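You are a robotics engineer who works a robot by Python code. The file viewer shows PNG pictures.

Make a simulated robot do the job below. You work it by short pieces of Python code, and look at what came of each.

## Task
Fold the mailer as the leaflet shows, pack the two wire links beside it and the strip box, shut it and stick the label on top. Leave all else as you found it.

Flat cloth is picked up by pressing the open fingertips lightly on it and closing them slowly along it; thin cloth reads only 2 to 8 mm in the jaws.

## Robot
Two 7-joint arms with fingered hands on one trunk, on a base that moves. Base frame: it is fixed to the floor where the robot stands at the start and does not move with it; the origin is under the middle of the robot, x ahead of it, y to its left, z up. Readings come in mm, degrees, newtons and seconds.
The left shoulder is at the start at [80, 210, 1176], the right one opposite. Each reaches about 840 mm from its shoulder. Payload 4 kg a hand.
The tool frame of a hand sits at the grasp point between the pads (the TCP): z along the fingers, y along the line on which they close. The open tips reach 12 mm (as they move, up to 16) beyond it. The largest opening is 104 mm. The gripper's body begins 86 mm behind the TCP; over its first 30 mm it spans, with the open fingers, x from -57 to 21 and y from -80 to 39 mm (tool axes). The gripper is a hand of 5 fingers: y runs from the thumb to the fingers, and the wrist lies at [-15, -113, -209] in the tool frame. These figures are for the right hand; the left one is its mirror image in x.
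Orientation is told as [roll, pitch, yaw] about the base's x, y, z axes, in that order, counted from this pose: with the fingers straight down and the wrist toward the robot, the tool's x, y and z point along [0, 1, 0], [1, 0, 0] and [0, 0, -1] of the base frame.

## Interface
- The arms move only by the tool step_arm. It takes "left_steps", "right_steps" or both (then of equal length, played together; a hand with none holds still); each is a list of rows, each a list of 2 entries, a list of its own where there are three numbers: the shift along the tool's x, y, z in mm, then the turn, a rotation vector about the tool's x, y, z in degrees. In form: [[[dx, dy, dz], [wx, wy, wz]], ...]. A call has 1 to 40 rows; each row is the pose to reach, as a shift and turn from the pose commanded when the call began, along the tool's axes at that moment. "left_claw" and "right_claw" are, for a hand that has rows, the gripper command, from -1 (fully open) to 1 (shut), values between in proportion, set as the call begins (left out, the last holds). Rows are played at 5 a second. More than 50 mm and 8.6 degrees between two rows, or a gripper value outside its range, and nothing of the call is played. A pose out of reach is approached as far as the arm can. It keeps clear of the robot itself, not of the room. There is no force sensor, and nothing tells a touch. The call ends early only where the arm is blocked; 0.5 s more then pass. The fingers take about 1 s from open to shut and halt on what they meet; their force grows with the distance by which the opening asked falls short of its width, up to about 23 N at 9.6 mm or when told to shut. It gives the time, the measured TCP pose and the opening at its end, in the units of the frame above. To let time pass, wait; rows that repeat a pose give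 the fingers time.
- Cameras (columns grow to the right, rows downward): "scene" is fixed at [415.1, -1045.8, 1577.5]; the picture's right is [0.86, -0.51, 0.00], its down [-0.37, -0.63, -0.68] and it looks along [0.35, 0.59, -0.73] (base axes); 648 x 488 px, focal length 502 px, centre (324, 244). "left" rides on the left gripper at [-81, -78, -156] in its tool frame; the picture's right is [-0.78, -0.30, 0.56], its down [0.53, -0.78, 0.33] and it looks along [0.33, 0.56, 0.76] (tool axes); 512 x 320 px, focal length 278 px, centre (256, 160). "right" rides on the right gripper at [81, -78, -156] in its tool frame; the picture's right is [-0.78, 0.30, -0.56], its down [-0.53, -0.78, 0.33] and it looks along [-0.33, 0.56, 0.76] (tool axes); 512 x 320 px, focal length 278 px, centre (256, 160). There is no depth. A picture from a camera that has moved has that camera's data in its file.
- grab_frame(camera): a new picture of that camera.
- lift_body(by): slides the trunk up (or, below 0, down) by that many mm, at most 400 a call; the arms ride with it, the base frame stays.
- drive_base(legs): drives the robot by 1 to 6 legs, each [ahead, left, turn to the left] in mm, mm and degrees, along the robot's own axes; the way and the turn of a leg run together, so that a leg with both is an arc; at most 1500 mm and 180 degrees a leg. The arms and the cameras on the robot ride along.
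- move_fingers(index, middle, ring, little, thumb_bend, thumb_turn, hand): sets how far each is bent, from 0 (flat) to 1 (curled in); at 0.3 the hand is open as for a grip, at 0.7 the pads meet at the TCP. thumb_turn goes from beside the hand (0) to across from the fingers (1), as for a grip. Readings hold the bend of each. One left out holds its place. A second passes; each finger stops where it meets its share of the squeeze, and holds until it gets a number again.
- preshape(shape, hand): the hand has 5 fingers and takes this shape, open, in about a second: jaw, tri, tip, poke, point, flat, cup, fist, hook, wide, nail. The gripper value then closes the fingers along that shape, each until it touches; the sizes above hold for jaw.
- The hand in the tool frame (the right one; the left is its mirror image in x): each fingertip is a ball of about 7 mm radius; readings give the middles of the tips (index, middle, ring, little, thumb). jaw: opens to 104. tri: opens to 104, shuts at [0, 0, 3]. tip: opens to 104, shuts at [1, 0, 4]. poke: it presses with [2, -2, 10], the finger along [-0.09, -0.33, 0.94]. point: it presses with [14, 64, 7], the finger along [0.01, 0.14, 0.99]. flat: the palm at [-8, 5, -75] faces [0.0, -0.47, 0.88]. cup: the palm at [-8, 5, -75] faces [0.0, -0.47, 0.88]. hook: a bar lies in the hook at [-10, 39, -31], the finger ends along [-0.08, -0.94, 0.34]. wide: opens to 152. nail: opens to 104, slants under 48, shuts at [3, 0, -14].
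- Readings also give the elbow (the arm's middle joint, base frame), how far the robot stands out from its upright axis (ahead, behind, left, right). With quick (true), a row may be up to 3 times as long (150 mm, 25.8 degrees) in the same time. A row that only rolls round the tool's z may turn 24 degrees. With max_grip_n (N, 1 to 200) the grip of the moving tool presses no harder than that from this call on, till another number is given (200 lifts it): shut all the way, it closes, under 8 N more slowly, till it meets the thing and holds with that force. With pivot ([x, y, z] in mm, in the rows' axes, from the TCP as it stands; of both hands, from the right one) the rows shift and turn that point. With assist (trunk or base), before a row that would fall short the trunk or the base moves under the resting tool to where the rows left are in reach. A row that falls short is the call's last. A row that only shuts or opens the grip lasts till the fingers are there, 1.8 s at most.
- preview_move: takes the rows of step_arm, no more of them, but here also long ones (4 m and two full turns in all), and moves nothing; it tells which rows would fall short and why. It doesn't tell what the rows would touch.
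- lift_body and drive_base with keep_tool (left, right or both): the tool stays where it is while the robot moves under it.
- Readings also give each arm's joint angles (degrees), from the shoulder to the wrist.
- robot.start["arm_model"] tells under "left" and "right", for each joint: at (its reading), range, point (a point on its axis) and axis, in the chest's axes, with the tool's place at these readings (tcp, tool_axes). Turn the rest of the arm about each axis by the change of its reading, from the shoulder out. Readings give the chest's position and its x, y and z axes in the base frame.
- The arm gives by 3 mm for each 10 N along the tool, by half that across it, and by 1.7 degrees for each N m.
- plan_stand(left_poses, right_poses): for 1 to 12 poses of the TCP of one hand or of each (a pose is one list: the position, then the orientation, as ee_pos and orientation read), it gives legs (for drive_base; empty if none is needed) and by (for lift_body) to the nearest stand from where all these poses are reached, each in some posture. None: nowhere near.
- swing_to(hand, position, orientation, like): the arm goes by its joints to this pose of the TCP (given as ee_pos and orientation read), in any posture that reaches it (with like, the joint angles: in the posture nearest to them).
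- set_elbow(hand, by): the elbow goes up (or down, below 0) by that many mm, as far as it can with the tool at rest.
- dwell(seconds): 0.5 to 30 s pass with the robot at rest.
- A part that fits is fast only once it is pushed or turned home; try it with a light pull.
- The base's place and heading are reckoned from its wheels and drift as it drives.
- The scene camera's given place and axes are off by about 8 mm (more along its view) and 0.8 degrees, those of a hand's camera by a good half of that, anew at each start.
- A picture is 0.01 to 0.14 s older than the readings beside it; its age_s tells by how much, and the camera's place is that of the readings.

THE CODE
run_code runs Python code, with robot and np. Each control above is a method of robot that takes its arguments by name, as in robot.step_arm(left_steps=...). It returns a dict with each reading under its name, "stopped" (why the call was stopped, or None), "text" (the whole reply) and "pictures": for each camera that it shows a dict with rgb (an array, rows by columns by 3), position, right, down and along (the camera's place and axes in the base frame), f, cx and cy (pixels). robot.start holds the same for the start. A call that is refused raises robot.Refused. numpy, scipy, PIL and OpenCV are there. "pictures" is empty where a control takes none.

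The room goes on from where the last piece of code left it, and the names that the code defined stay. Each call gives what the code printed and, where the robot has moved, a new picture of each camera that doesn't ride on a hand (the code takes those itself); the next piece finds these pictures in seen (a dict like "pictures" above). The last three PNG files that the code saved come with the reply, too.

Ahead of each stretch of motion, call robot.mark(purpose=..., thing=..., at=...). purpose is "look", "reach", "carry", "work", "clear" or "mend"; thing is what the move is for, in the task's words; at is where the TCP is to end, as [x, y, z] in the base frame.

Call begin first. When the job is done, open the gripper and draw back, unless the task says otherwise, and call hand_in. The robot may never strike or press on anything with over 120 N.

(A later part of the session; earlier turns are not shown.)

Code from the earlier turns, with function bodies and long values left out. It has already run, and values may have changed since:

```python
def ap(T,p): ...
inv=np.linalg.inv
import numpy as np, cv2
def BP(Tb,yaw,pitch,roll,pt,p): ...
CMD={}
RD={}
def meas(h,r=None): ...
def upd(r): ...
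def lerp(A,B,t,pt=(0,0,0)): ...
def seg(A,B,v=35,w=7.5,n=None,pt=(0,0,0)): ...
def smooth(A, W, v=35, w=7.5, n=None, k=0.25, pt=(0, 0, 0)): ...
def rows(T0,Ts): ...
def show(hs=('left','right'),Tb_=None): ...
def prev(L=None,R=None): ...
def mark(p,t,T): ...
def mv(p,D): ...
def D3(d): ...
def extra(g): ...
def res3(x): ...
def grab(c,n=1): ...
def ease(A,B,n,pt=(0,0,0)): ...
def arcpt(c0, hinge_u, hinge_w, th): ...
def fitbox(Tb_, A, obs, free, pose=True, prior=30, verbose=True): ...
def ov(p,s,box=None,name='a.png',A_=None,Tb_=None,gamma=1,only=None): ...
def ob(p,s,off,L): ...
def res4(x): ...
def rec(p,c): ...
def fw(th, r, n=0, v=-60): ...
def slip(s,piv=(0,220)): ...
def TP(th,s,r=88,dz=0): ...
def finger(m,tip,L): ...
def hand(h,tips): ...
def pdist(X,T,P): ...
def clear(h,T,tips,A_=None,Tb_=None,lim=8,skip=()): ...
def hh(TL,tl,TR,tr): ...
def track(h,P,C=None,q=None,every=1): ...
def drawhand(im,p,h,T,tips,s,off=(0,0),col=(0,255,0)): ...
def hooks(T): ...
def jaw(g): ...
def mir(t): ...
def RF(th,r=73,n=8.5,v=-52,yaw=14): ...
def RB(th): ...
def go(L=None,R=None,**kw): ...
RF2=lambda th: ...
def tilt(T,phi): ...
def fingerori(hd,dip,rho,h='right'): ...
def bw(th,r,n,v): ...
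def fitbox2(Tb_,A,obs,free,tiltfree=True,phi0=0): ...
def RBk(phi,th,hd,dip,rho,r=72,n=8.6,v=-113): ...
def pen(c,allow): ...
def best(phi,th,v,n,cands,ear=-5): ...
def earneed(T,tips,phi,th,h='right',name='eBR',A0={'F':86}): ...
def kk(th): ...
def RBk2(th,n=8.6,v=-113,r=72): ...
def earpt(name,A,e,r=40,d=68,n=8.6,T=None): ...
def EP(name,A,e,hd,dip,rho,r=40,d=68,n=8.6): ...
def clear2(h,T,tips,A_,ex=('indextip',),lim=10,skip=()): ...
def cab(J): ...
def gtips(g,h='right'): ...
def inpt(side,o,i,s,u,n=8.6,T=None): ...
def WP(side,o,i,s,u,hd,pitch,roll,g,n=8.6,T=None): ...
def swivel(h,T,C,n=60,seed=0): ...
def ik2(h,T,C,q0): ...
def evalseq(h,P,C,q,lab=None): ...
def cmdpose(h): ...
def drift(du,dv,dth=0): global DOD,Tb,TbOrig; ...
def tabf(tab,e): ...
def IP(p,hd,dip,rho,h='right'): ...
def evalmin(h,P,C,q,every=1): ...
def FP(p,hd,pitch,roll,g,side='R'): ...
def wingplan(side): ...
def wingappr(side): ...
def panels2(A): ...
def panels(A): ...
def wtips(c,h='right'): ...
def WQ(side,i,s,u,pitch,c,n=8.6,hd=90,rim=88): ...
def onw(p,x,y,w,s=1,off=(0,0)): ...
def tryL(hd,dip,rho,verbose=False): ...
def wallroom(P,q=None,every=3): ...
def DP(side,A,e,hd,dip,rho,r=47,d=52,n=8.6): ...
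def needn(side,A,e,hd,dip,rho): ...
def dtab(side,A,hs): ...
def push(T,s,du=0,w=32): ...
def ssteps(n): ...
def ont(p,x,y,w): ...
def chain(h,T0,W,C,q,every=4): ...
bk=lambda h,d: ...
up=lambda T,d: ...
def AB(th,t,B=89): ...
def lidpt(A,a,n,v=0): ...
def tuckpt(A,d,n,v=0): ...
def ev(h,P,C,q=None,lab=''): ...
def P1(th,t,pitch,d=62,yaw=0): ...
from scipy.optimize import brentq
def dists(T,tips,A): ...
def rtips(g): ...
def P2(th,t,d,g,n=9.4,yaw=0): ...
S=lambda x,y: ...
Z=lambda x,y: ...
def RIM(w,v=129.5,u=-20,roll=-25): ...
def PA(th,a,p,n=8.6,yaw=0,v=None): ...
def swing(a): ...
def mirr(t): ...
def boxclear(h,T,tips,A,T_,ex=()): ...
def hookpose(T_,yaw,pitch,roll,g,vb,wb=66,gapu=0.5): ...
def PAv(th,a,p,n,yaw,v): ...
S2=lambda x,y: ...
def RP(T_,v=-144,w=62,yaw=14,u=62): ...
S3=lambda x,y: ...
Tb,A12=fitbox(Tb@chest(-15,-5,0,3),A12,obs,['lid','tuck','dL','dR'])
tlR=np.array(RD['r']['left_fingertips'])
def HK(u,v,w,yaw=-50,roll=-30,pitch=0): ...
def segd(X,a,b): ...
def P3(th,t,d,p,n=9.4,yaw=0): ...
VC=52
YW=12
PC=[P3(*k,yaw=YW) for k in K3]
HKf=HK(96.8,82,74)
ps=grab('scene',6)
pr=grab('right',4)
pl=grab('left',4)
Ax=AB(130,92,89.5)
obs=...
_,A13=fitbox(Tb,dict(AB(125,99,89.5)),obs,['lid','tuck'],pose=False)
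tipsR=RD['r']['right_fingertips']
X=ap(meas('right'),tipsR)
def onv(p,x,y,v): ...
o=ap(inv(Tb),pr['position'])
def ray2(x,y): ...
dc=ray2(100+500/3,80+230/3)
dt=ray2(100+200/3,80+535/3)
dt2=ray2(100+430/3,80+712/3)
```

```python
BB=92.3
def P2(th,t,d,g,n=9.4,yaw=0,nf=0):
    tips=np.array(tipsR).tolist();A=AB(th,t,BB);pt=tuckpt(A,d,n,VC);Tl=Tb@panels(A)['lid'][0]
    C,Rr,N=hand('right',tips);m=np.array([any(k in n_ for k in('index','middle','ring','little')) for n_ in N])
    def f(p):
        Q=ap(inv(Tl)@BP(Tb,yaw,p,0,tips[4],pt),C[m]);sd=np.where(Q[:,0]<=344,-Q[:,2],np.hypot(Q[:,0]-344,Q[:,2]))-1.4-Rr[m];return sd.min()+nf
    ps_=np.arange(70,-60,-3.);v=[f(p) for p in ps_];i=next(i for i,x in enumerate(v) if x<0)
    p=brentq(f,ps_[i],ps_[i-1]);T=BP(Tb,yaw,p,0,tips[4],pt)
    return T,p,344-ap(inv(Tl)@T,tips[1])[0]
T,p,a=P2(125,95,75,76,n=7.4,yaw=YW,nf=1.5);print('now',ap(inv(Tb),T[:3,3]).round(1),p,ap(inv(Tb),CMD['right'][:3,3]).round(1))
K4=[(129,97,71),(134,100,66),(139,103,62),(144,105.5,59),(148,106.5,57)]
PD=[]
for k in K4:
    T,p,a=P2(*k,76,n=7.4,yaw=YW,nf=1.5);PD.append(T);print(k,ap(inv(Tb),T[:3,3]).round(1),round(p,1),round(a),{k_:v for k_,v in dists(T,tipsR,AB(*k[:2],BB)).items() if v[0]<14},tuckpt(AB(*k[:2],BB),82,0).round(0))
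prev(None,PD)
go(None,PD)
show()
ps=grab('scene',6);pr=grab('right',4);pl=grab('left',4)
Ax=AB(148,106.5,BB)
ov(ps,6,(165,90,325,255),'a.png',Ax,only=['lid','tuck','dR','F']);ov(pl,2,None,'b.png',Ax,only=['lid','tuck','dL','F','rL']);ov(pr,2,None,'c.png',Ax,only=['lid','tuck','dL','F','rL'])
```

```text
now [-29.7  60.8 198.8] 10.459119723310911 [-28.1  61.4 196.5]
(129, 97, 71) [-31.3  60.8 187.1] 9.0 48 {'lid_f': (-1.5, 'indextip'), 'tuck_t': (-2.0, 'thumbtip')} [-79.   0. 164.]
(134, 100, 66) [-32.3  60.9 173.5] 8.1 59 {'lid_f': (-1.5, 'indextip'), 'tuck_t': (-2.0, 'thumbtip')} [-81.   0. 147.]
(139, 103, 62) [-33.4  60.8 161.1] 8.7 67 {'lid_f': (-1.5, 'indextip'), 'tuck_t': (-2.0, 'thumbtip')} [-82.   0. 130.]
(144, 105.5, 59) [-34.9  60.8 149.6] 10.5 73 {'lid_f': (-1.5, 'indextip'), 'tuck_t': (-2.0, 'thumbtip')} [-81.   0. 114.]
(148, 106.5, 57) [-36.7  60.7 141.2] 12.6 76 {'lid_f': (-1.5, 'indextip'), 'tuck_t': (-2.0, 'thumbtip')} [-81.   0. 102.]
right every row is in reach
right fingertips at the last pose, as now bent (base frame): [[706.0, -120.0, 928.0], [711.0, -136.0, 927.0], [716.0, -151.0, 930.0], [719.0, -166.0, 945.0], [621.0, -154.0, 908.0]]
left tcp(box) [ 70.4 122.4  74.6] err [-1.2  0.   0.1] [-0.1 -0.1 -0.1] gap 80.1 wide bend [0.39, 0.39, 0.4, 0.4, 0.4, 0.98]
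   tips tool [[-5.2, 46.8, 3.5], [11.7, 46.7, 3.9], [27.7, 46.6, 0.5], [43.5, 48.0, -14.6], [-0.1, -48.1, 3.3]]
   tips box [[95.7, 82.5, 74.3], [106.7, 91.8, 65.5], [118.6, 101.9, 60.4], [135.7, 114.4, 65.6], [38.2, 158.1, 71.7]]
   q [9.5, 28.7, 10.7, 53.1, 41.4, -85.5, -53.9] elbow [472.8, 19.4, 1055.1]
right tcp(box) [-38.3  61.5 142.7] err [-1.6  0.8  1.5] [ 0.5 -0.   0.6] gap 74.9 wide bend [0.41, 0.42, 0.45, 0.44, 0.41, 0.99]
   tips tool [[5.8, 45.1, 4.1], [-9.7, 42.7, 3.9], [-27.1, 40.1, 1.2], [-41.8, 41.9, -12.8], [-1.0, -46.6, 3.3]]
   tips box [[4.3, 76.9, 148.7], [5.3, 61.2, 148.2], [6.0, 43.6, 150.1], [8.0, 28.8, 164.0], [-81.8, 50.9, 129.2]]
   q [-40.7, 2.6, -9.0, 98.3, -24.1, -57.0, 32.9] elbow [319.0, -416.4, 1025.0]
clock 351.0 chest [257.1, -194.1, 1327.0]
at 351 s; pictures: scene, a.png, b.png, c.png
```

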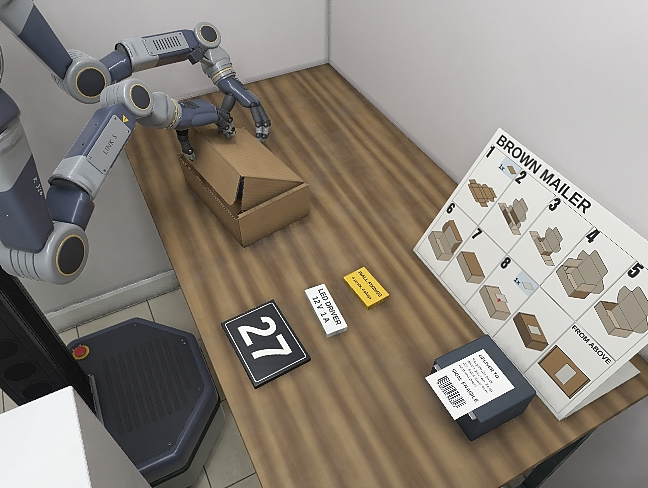

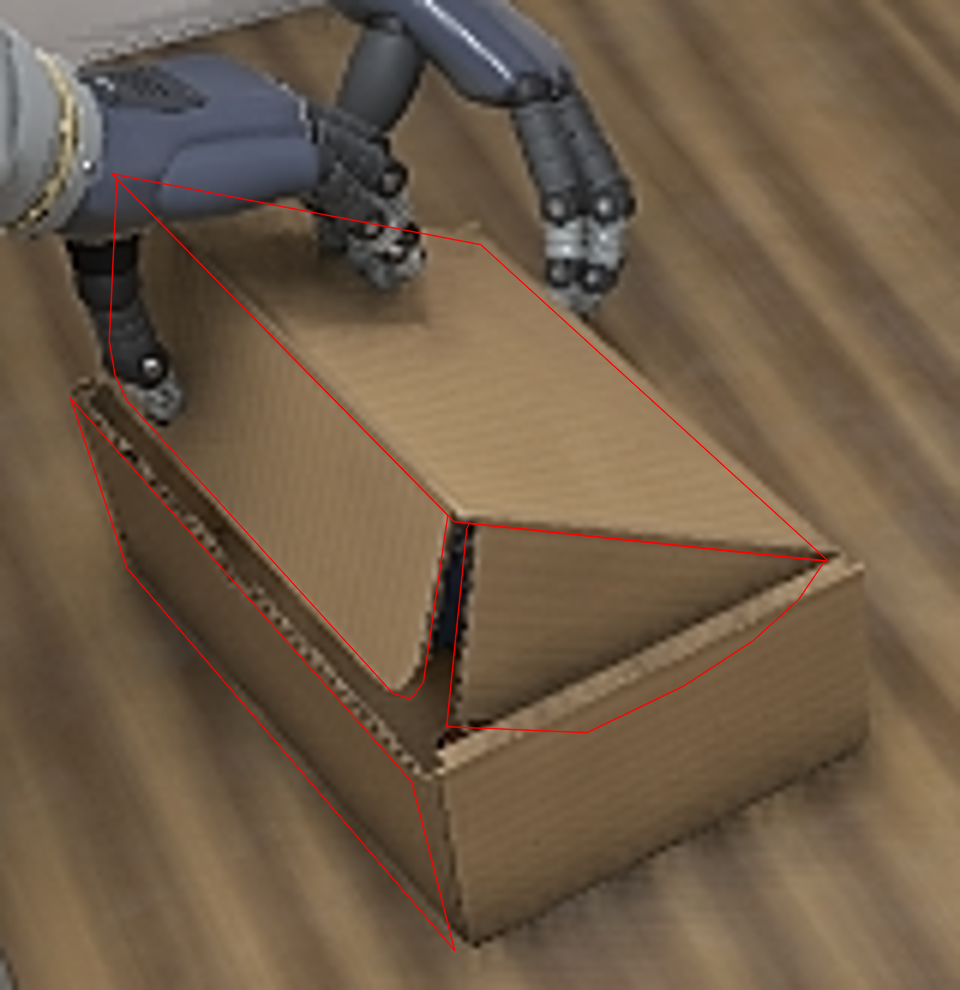

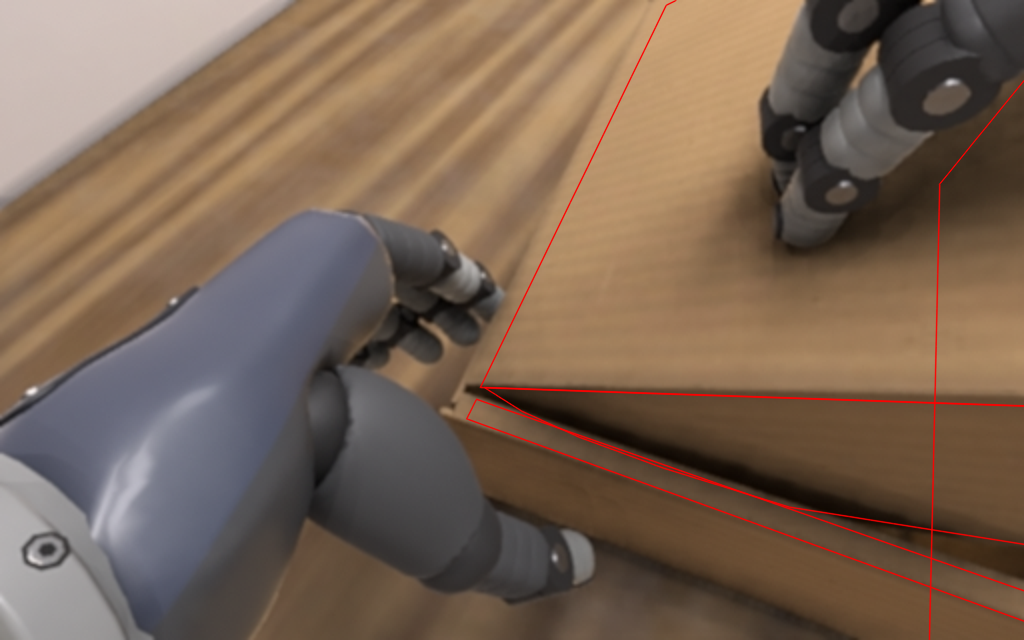

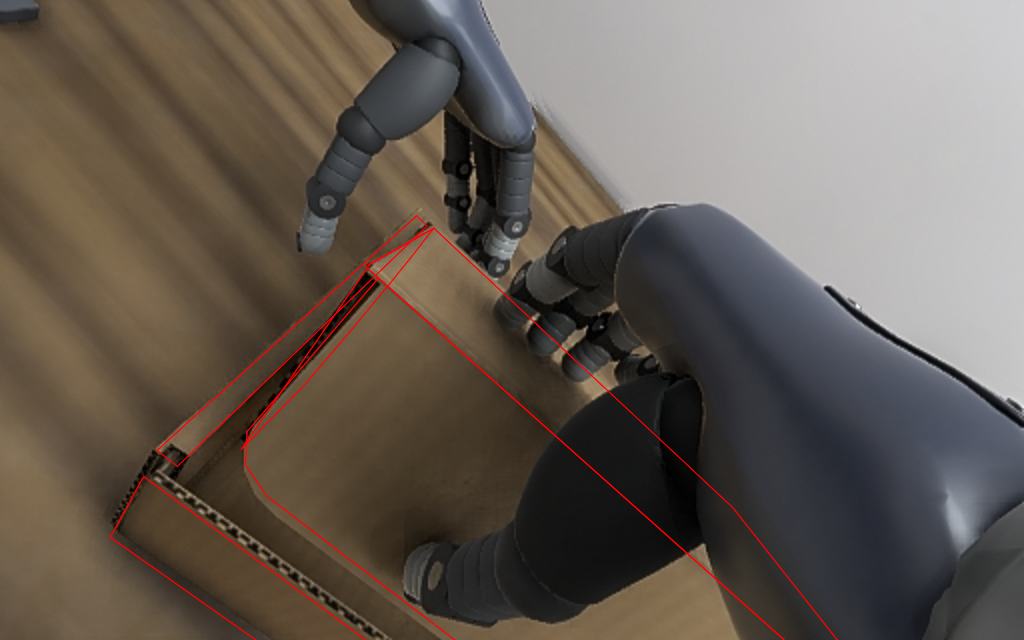

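```python
o=ap(inv(Tb),pr['position']);print('cam',o.round(1))
print('front wall mid',[onw(pr,x/2,y/2,89.5).round(1) for x,y in((165,483),(280,562),(380,634))])
for x,y in((300,528),(350,565),(430,622)):
    print('tip',[onw(pr,x/2,y/2,w).round(1).tolist() for w in(98,102,106)])
Ls=np.array([onv(pl,x/2,y/2,121) for x,y in((468,384),(700,389),(1020,396))]);print(Ls[:,[0,2]].round(1).tolist(),np.degrees(np.arctan2(*(Ls[-1]-Ls[0])[[2,0]])))
print('rim back',onw(pl,441/2,409/2,89.5),'hinge line',onw(pl,468/2,380/2,90.5),onw(pl,648/2,3/2,90.5))
S6=lambda x,y:(165+x/6,90+y/6)
print('scene',onw(ps,*S6(470,943),0).round(1),onw(ps,*S6(865,738),0).round(1),onw(ps,*S6(430,775),89.5).round(1),onw(ps,*S6(78,392),89.5).round(1))
ov(pr,6,(50,200,230,320),'a.png',None,gamma=0.7)
```

```text
cam [-154.4  111.9  277.6]
front wall mid [array([-90.3, 124.5,  89.5]), array([-88.9,  83.1,  89.5]), array([-88.4,  42.9,  89.5])]
tip [[-80.8, 85.6, 98.0], [-82.5, 86.2, 102.0], [-84.1, 86.8, 106.0]]
tip [[-80.6, 65.7, 98.0], [-82.2, 66.8, 102.0], [-83.8, 67.8, 106.0]]
tip [[-79.5, 32.4, 98.0], [-81.2, 34.2, 102.0], [-82.9, 36.0, 106.0]]
[[90.0, 88.2], [20.8, 132.3], [-26.6, 162.4]] 147.52546994148176
rim back [ 94.  132.9  89.5] hinge line [ 89.7 120.6  90.5] [  94.7 -123.6   90.5]
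scene [ -80.6 -127.7    0. ] [  95.4 -126.2    0. ] [ -85.6 -130.1   89.5] [-88.3 132.6  89.5]
at 351 s; pictures: a.png
```

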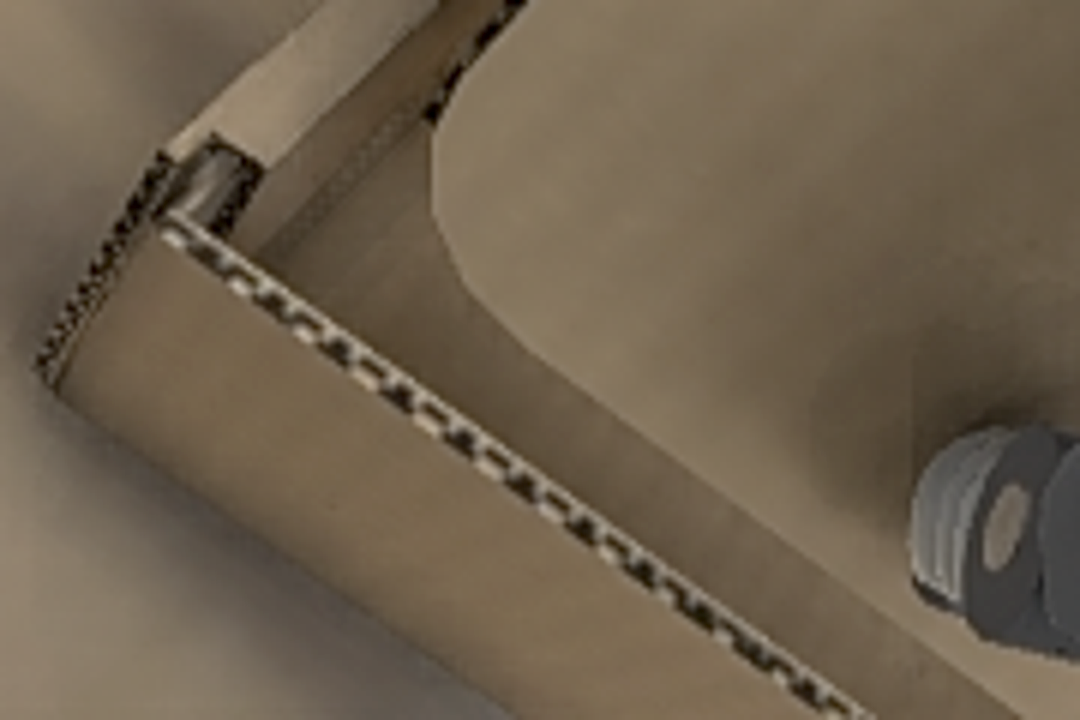

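```python
PE=[P2(*k,76,n=7.4,yaw=YW,nf=1.5)[0] for k in((152,106.5,55),(156,106,52))]
tR=np.array(tipsR)
def PF2(th,tu,tw,nf=1.5):
    Tl=Tb@panels(AB(th,100,BB))['lid'][0]
    def f(p):
        Q=ap(inv(Tl)@BP(Tb,YW,p,0,tR[4],[tu,VC,tw]),tR[:2]);return (-Q[:,2]-1.4-7.2).min()+nf
    p=brentq(f,-25,35);return BP(Tb,YW,p,0,tR[4],[tu,VC,tw]),p
print([ap(inv(Tb)@T,tR[[0,4]]).round(1).tolist() for T in PE])
K5=[(161,-88,109.5),(167,-94,109),(172,-99,108.5),(176,-102,108),(179,-103,108)]
for k in K5:
    T,p=PF2(*k);PE.append(T);print(k,round(p,1),ap(inv(Tb)@T,tR[[0,4]]).round(1).tolist(),{k_:v for k_,v in dists(T,tipsR,AB(k[0],104-(k[0]-156)*0.62,BB)).items() if v[0]<12},hh(HKf,tlR.tolist(),T,tipsR)[0])
prev(None,PE)
go(None,PE)
show()
ps=grab('scene',6);pr=grab('right',4);pl=grab('left',4)
ov(ps,6,(165,90,325,255),'a.png');ov(pl,2,None,'b.png');ov(pr,2,None,'c.png')
```

```text
[[[4.3, 76.3, 141.9], [-83.1, 52.0, 118.2]], [[2.1, 76.2, 135.8], [-84.6, 52.0, 109.6]]]
(161, -88, 109.5) 11.4 [[0.6, 76.6, 127.9], [-88.0, 52.0, 109.5]] {'lid_t': (9.2, 'thumb'), 'lid_f': (-1.5, 'middletip'), 'tuck_t': (-2.2, 'thumbtip'), 'F_t': (10.5, 'thumbtip')} 90
(167, -94, 109) 6.5 [[-4.2, 76.8, 119.4], [-94.0, 52.0, 109.0]] {'lid_t': (7.2, 'thumb'), 'lid_f': (-1.5, 'middletip'), 'tuck_t': (2.1, 'thumbtip'), 'F_t': (9.6, 'thumbtip')} 88
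(172, -99, 108.5) 2.3 [[-8.7, 76.9, 112.0], [-99.0, 52.0, 108.5]] {'lid_t': (7.4, 'thumb'), 'lid_f': (-1.5, 'middletip'), 'tuck_t': (6.1, 'thumbtip'), 'F_t': (10.1, 'thumbtip')} 87
(176, -102, 108) -1.3 [[-11.6, 76.9, 105.6], [-102.0, 52.0, 108.0]] {'lid_t': (9.0, 'thumbtip'), 'lid_f': (-1.5, 'middletip'), 'tuck_t': (9.0, 'thumbtip'), 'F_t': (10.9, 'thumbtip')} 86
(179, -103, 108) -4.4 [[-12.9, 76.9, 100.6], [-103.0, 52.0, 108.0]] {'lid_f': (-1.5, 'middletip'), 'F_t': (11.4, 'thumbtip')} 86
right every row is in reach
right fingertips at the last pose, as now bent (base frame): [[685.0, -122.0, 880.0], [690.0, -139.0, 880.0], [691.0, -155.0, 883.0], [699.0, -168.0, 896.0], [599.0, -157.0, 888.0]]
left tcp(box) [ 70.  121.8  75.9] err [-1.6 -0.5  1.4] [-0.1 -0.2  0.1] gap 79.1 wide bend [0.39, 0.39, 0.4, 0.4, 0.4, 0.98]
   tips tool [[-5.9, 46.9, 4.0], [11.7, 46.7, 3.9], [27.7, 46.6, 0.5], [43.5, 48.0, -14.6], [-0.1, -48.1, 3.3]]
   tips box [[94.8, 81.4, 75.5], [106.4, 91.4, 66.8], [118.2, 101.5, 61.8], [135.3, 114.1, 67.0], [37.6, 157.5, 72.9]]
   q [9.5, 28.8, 10.7, 52.7, 41.3, -85.1, -54.0] elbow [474.6, 22.9, 1051.9]
right tcp(box) [-44.9  63.5 137.4] err [11.5  2.4 29.9] [ 2.  -6.7 -0.3] gap 76.2 wide bend [0.37, 0.37, 0.42, 0.43, 0.41, 0.99]
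   tips tool [[4.3, 49.7, 2.6], [-13.2, 50.6, 1.2], [-26.9, 43.9, 0.2], [-42.6, 44.7, -12.8], [-0.4, -39.8, 4.5]]
   tips box [[2.9, 77.9, 137.1], [7.3, 60.9, 138.4], [3.5, 46.1, 138.9], [6.9, 30.7, 151.8], [-83.6, 55.1, 131.1]]
   q [-40.1, 9.0, -8.6, 95.3, -16.6, -68.8, 28.8] elbow [346.1, -394.7, 1026.3]
clock 353.0 chest [253.9, -194.5, 1326.9]
at 353 s; pictures: scene, a.png, b.png, c.png
```

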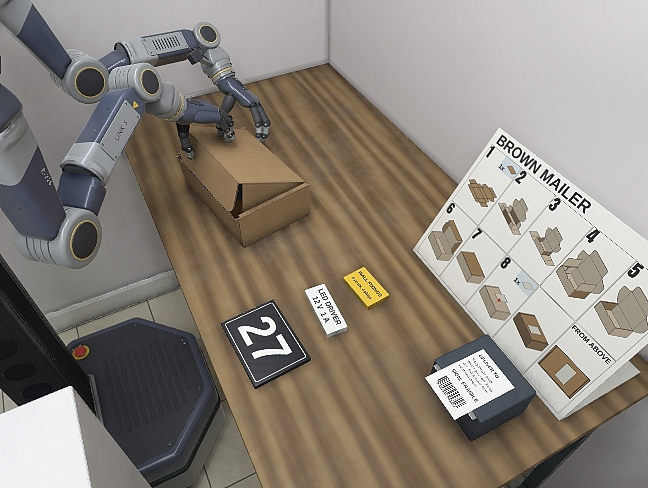

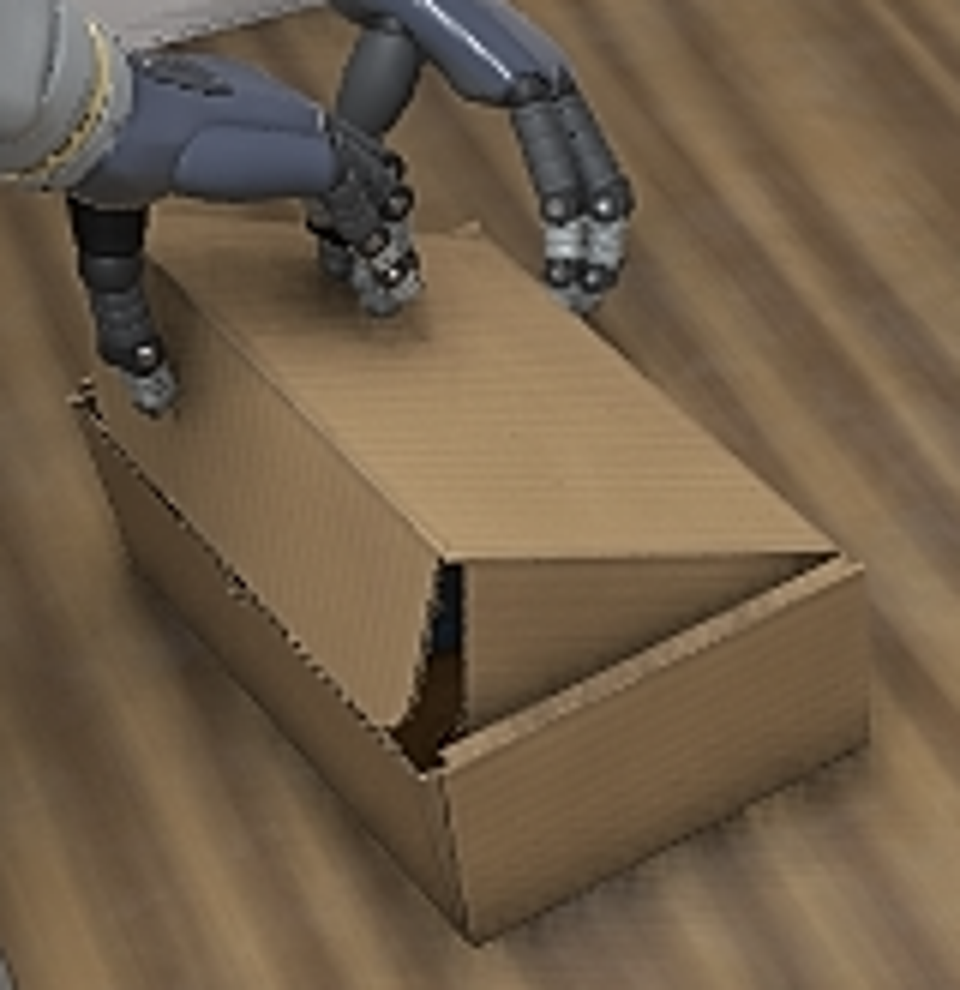

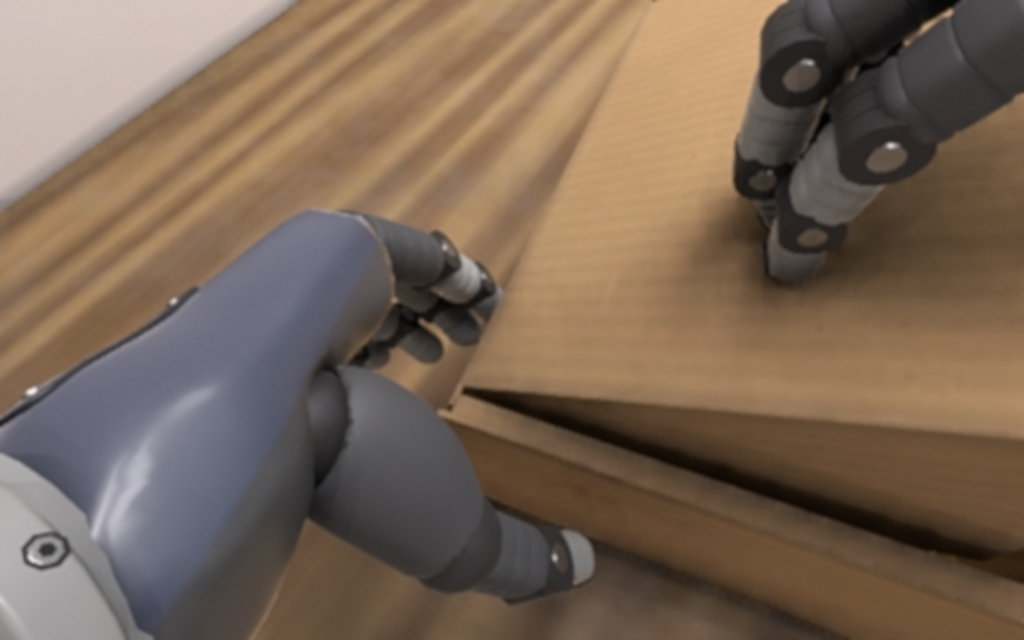

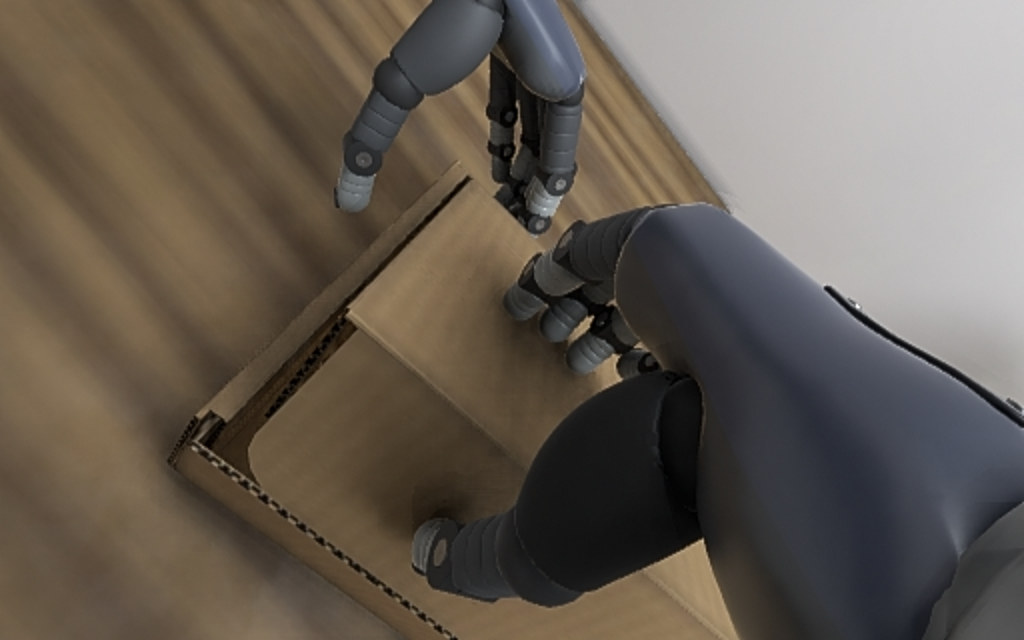

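```python
pr8=grab('right',8);ps8=grab('scene',10);pl8=grab('left',6)
ov(pr8,7,(80,195,240,320),'a.png',None,gamma=0.65)
ov(ps8,13,(172,145,255,230),'b.png',None,gamma=0.75)
o=ap(inv(Tb),pr8['position']);print('cam',o.round(1))
print('front wall mid',[onw(pr8,x/2,y/2,89.5).round(1) for x,y in((205,453),(330,548),(450,634))])
Ls=np.array([onv(pl8,x/2,y/2,121) for x,y in((466,388),(700,408),(1020,437))]);print(Ls[:,[0,2]].round(1).tolist(),np.degrees(np.arctan2(*(Ls[-1]-Ls[0])[[2,0]])))
print('crease end',onv(pr8,347/2,314/2,122),'tuck side',onv(pr8,262/2,428/2,118),onv(pr8,248/2,452/2,114))
```

```text
cam [-136.   120.   288.7]
front wall mid [array([-90.7, 123. ,  89.5]), array([-90.6,  72.3,  89.5]), array([-89. ,  18.3,  89.5])]
[[89.5, 84.6], [17.3, 123.2], [-34.9, 150.5]] 152.1009514574855
crease end [ 20.15 122.    21.07] tuck side [-108.97  118.    201.78] [-87.14 114.   106.12]
at 353 s; pictures: a.png, b.png
```

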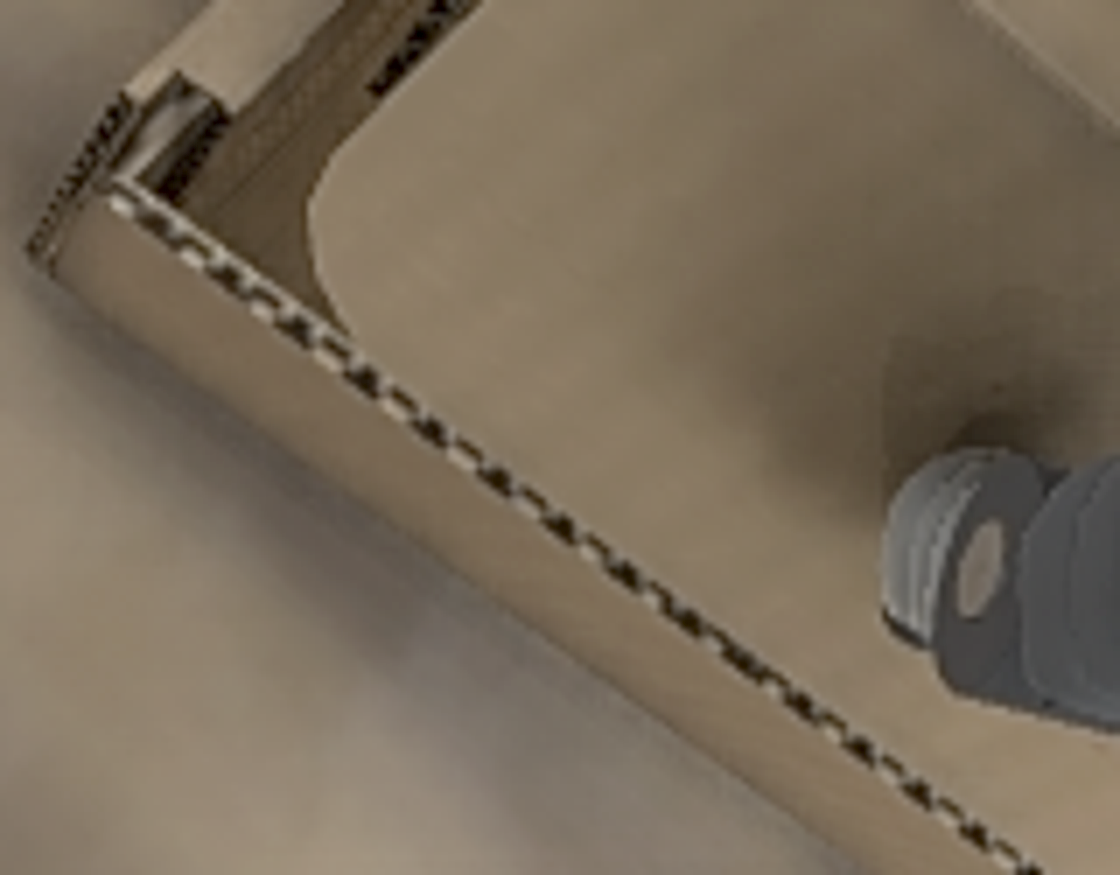

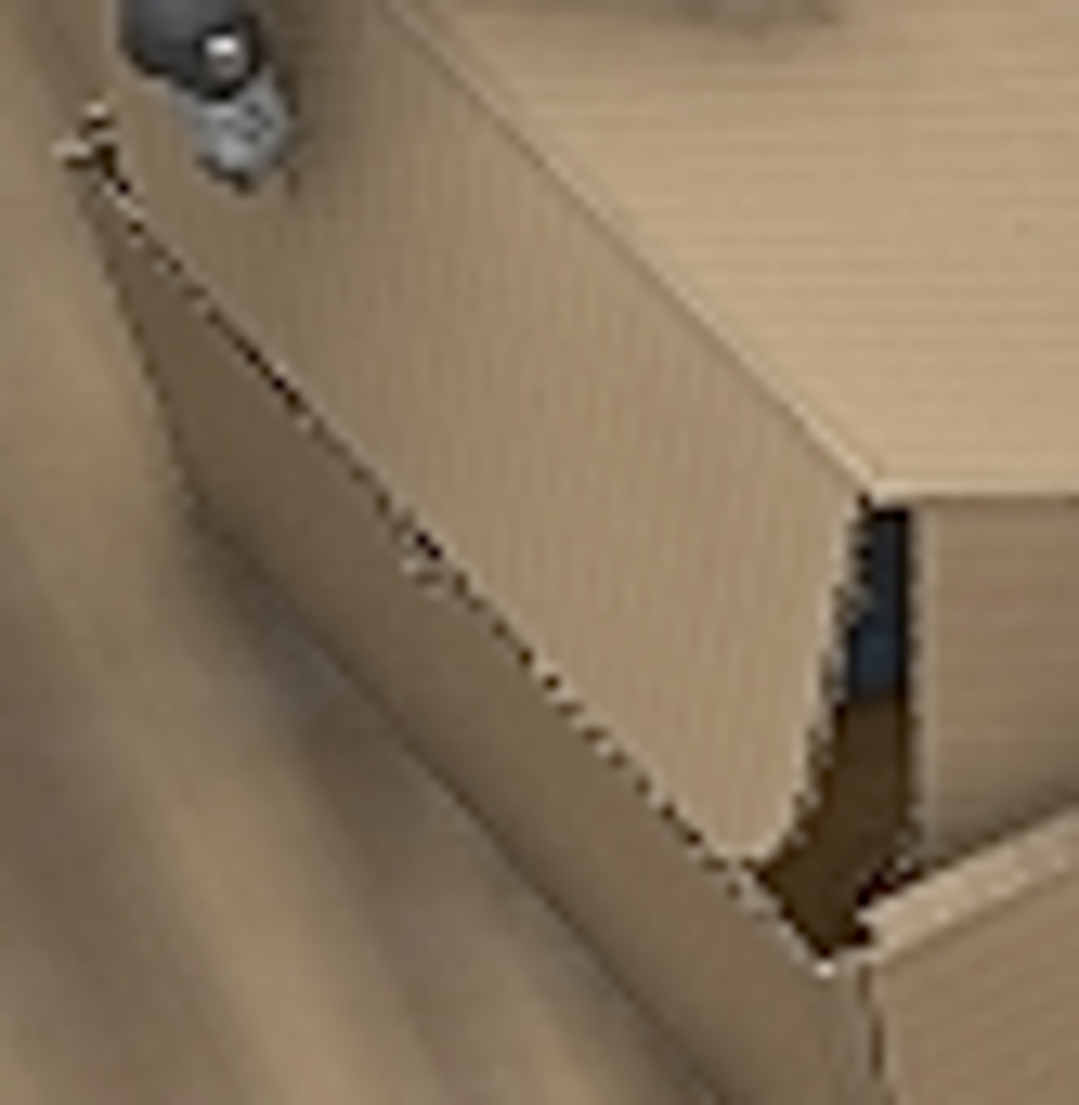

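```python
tipsR=tR.tolist()
Ta=P2(151.5,104.5,55,76,n=7.4,yaw=YW,nf=1.5)[0];Tc_=P2(150.5,109.5,56,76,n=7.4,yaw=YW,nf=1.5)[0]
print([ap(inv(Tb)@T,tR[[0,4]]).round(1).tolist() for T in(Ta,Tc_)])
mark('mend','mailer: tuck flap',Tc_)
go(None,seg(CMD['right'],Ta,n=3)+[lerp(Ta,Tc_,0.6),Tc_])
show()
pr8=grab('right',8);ps8=grab('scene',10);pl8=grab('left',6)
ov(pr8,6,(50,190,240,320),'a.png',None,gamma=0.65)
ov(ps8,7,(165,100,320,250),'b.png',None,gamma=0.75)
ov(pl8,2,None,'c.png')
```

```text
[[[2.9, 76.3, 143.6], [-84.7, 52.0, 120.3]], [[8.1, 76.4, 142.6], [-79.8, 52.0, 120.6]]]
left tcp(box) [ 70.8 122.8  75.2] err [-0.8  0.5  0.7] [-0.1 -0.1  0.1] gap 79.1 wide bend [0.39, 0.39, 0.4, 0.4, 0.4, 0.98]
   tips tool [[-5.9, 46.9, 4.0], [11.7, 46.7, 3.9], [27.7, 46.6, 0.5], [43.5, 48.0, -14.6], [-0.1, -48.1, 3.3]]
   tips box [[95.6, 82.4, 74.8], [107.1, 92.4, 66.1], [119.0, 102.5, 61.0], [136.1, 115.1, 66.2], [38.4, 158.5, 72.3]]
   q [9.5, 28.6, 10.7, 53.4, 41.4, -85.5, -53.7] elbow [475.0, 17.2, 1053.7]
right tcp(box) [-36.2  63.1 136. ] err [-0.9  2.5  1.2] [0.  0.3 0.5] gap 71.3 wide bend [0.43, 0.43, 0.45, 0.48, 0.42, 0.99]
   tips tool [[6.3, 42.9, 4.5], [-10.6, 42.5, 4.0], [-26.6, 39.2, -0.2], [-42.0, 36.3, -10.7], [1.0, -46.3, 2.6]]
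   tips box [[4.2, 78.5, 141.6], [7.3, 61.9, 141.9], [6.7, 45.3, 145.2], [4.9, 29.1, 154.7], [-79.8, 54.5, 122.7]]
   q [-40.4, 2.0, -9.8, 97.0, -26.1, -55.0, 34.7] elbow [315.0, -418.8, 1027.7]
clock 354.7 chest [257.3, -193.2, 1327.0]
at 355 s; pictures: scene, a.png, b.png, c.png
```

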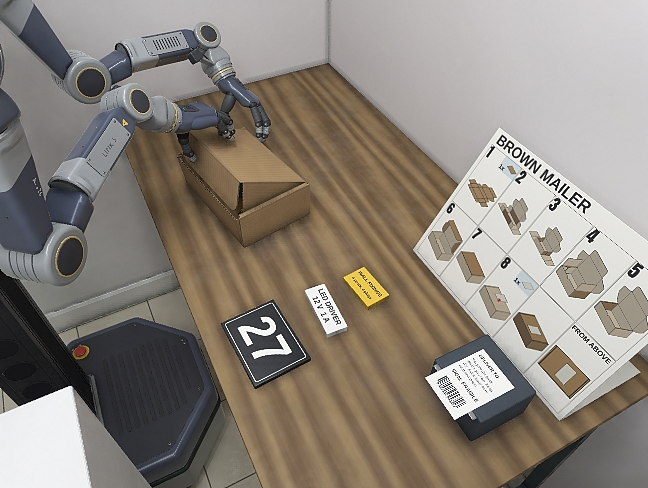

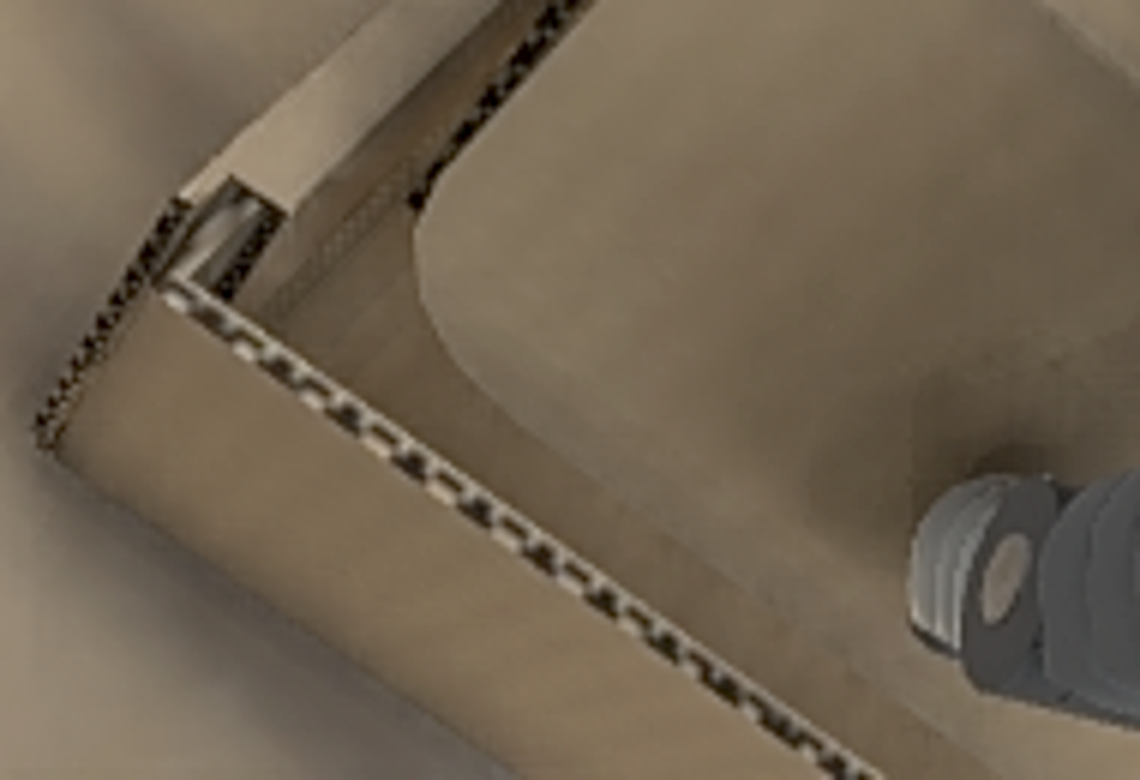

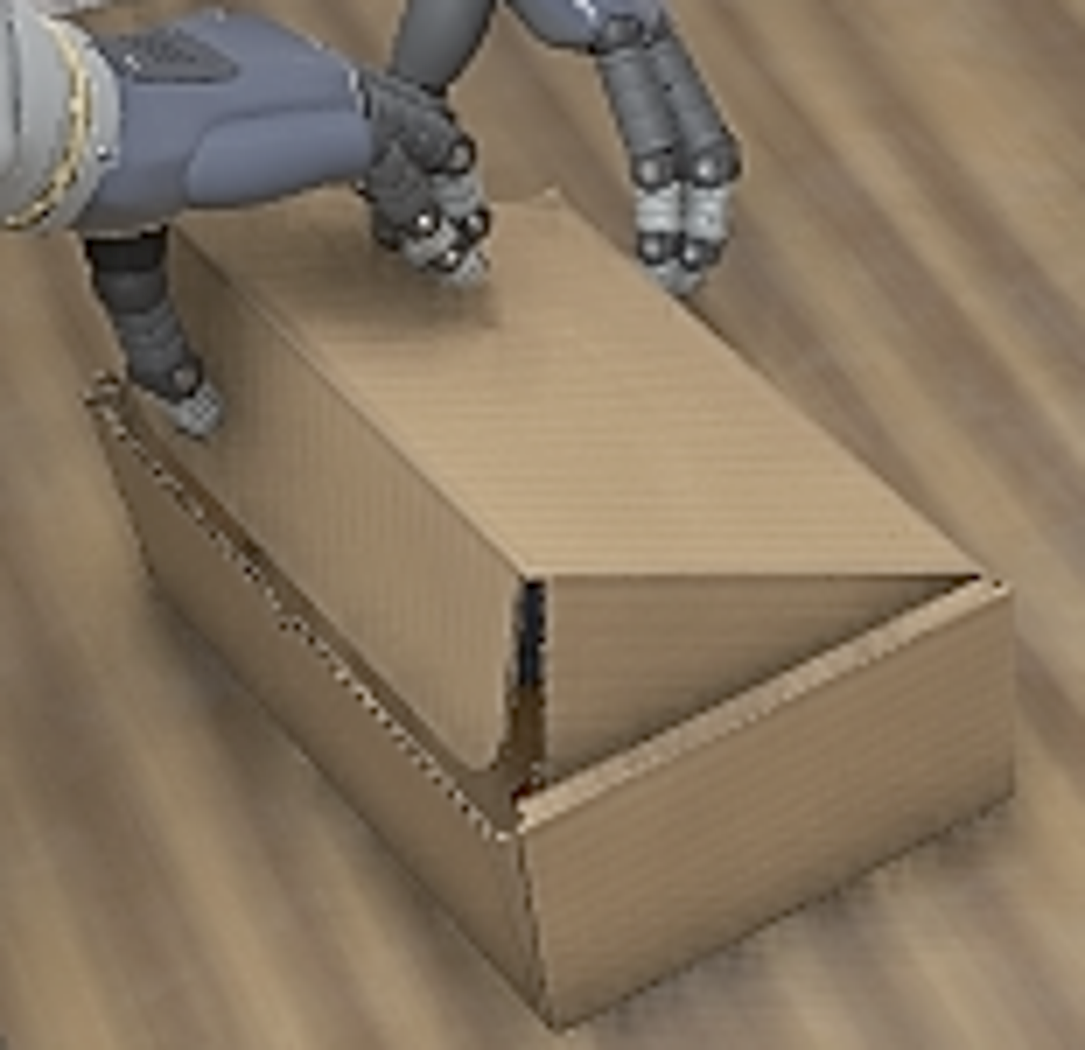

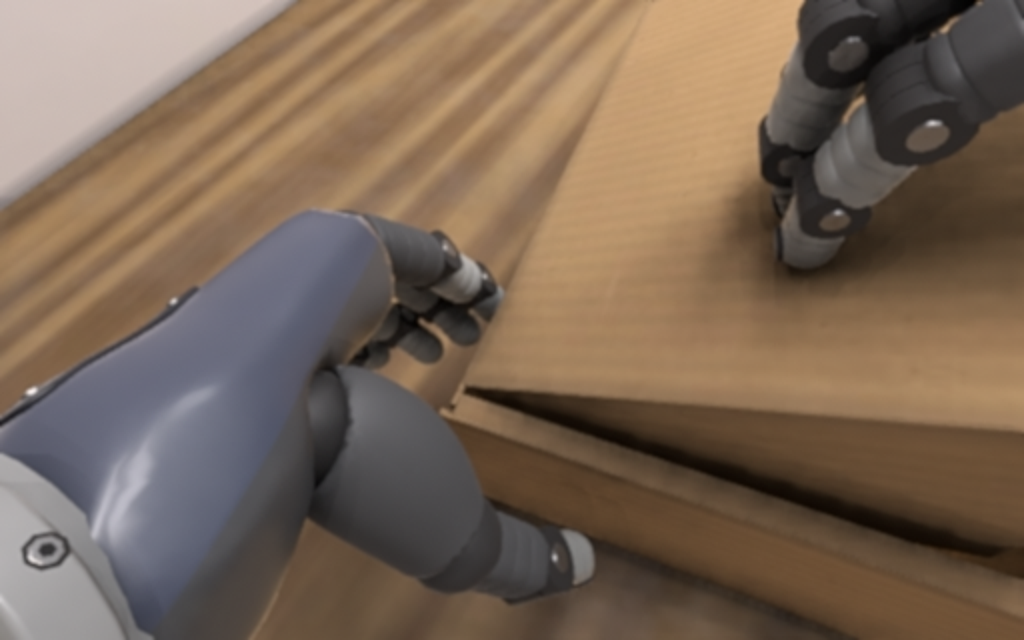

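```python
Ls=np.array([onv(pl8,x/2,y/2,121) for x,y in((466,386),(700,403),(1020,427))]);print(Ls[:,[0,2]].round(1).tolist(),np.degrees(np.arctan2(*(Ls[-1]-Ls[0])[[2,0]])))
Z6=lambda x,y:(50+x/6,190+y/6)
print('wall',[onw(pr8,*Z6(x,y),89.5).round(1) for x,y in((300,380),(600,592),(860,775))])
print('tip',[[onw(pr8,*Z6(x,y),w).round(1).tolist() for w in(88,94)] for x,y in((560,458),(800,635))])
PG=[PF2(*k)[0] for k in((153,-80.5,116),(155.5,-81,111.5),(157.5,-81.5,108.5))]
print([ap(inv(Tb)@T,tR[[0,4]]).round(1).tolist() for T in PG])
mark('work','mailer: lid',PG[-1])
go(None,PG)
show()
pr8=grab('right',6);ps8=grab('scene',8);pl8=grab('left',4)
ov(pr8,4,(50,120,290,320),'a.png',None,gamma=0.65)
ov(ps8,7,(165,100,320,250),'b.png',None,gamma=0.75)
```

```text
[[89.4, 85.9], [18.3, 125.5], [-32.4, 153.3]] 151.0518908550457
wall [array([-90.9, 111.6,  89.5]), array([-90.2,  76. ,  89.5]), array([-89.5,  42.4,  89.5])]
tip [[[-81.8, 87.0, 88.0], [-84.2, 87.8, 94.0]], [[-81.5, 55.1, 88.0], [-84.0, 57.0, 94.0]]]
[[[7.2, 76.4, 138.6], [-80.5, 52.0, 116.0]], [[6.6, 76.3, 134.6], [-81.0, 52.0, 111.5]], [[6.1, 76.3, 131.5], [-81.5, 52.0, 108.5]]]
left tcp(box) [ 70.5 123.   75.2] err [-1.1  0.6  0.7] [-0.1  0.   0.2] gap 79.2 wide bend [0.39, 0.39, 0.4, 0.4, 0.4, 0.98]
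   tips tool [[-5.9, 46.9, 4.0], [11.7, 46.7, 3.9], [27.7, 46.6, 0.5], [43.5, 48.0, -14.6], [-0.1, -48.1, 3.3]]
   tips box [[95.4, 82.6, 74.8], [106.9, 92.6, 66.0], [118.7, 102.7, 61.0], [135.8, 115.4, 66.1], [38.1, 158.6, 72.3]]
   q [9.5, 28.6, 10.7, 53.3, 41.4, -85.4, -53.8] elbow [475.0, 17.2, 1053.7]
right tcp(box) [-38.   61.8 124.8] err [-0.7  1.2  1.6] [ 0.2 -0.2  0.4] gap 72.2 wide bend [0.43, 0.43, 0.45, 0.48, 0.42, 0.98]
   tips tool [[6.3, 42.9, 4.5], [-11.2, 42.7, 3.4], [-26.6, 39.2, -0.2], [-42.0, 36.3, -10.7], [0.9, -48.0, 1.9]]
   tips box [[2.3, 77.1, 131.3], [5.6, 59.9, 132.2], [4.7, 43.9, 134.8], [2.7, 27.7, 144.2], [-83.1, 52.8, 110.9]]
   q [-40.5, 0.6, -9.9, 95.6, -28.3, -51.7, 37.1] elbow [309.8, -420.2, 1025.9]
clock 355.8 chest [256.0, -193.4, 1327.7]
at 356 s; pictures: scene, a.png, b.png
```

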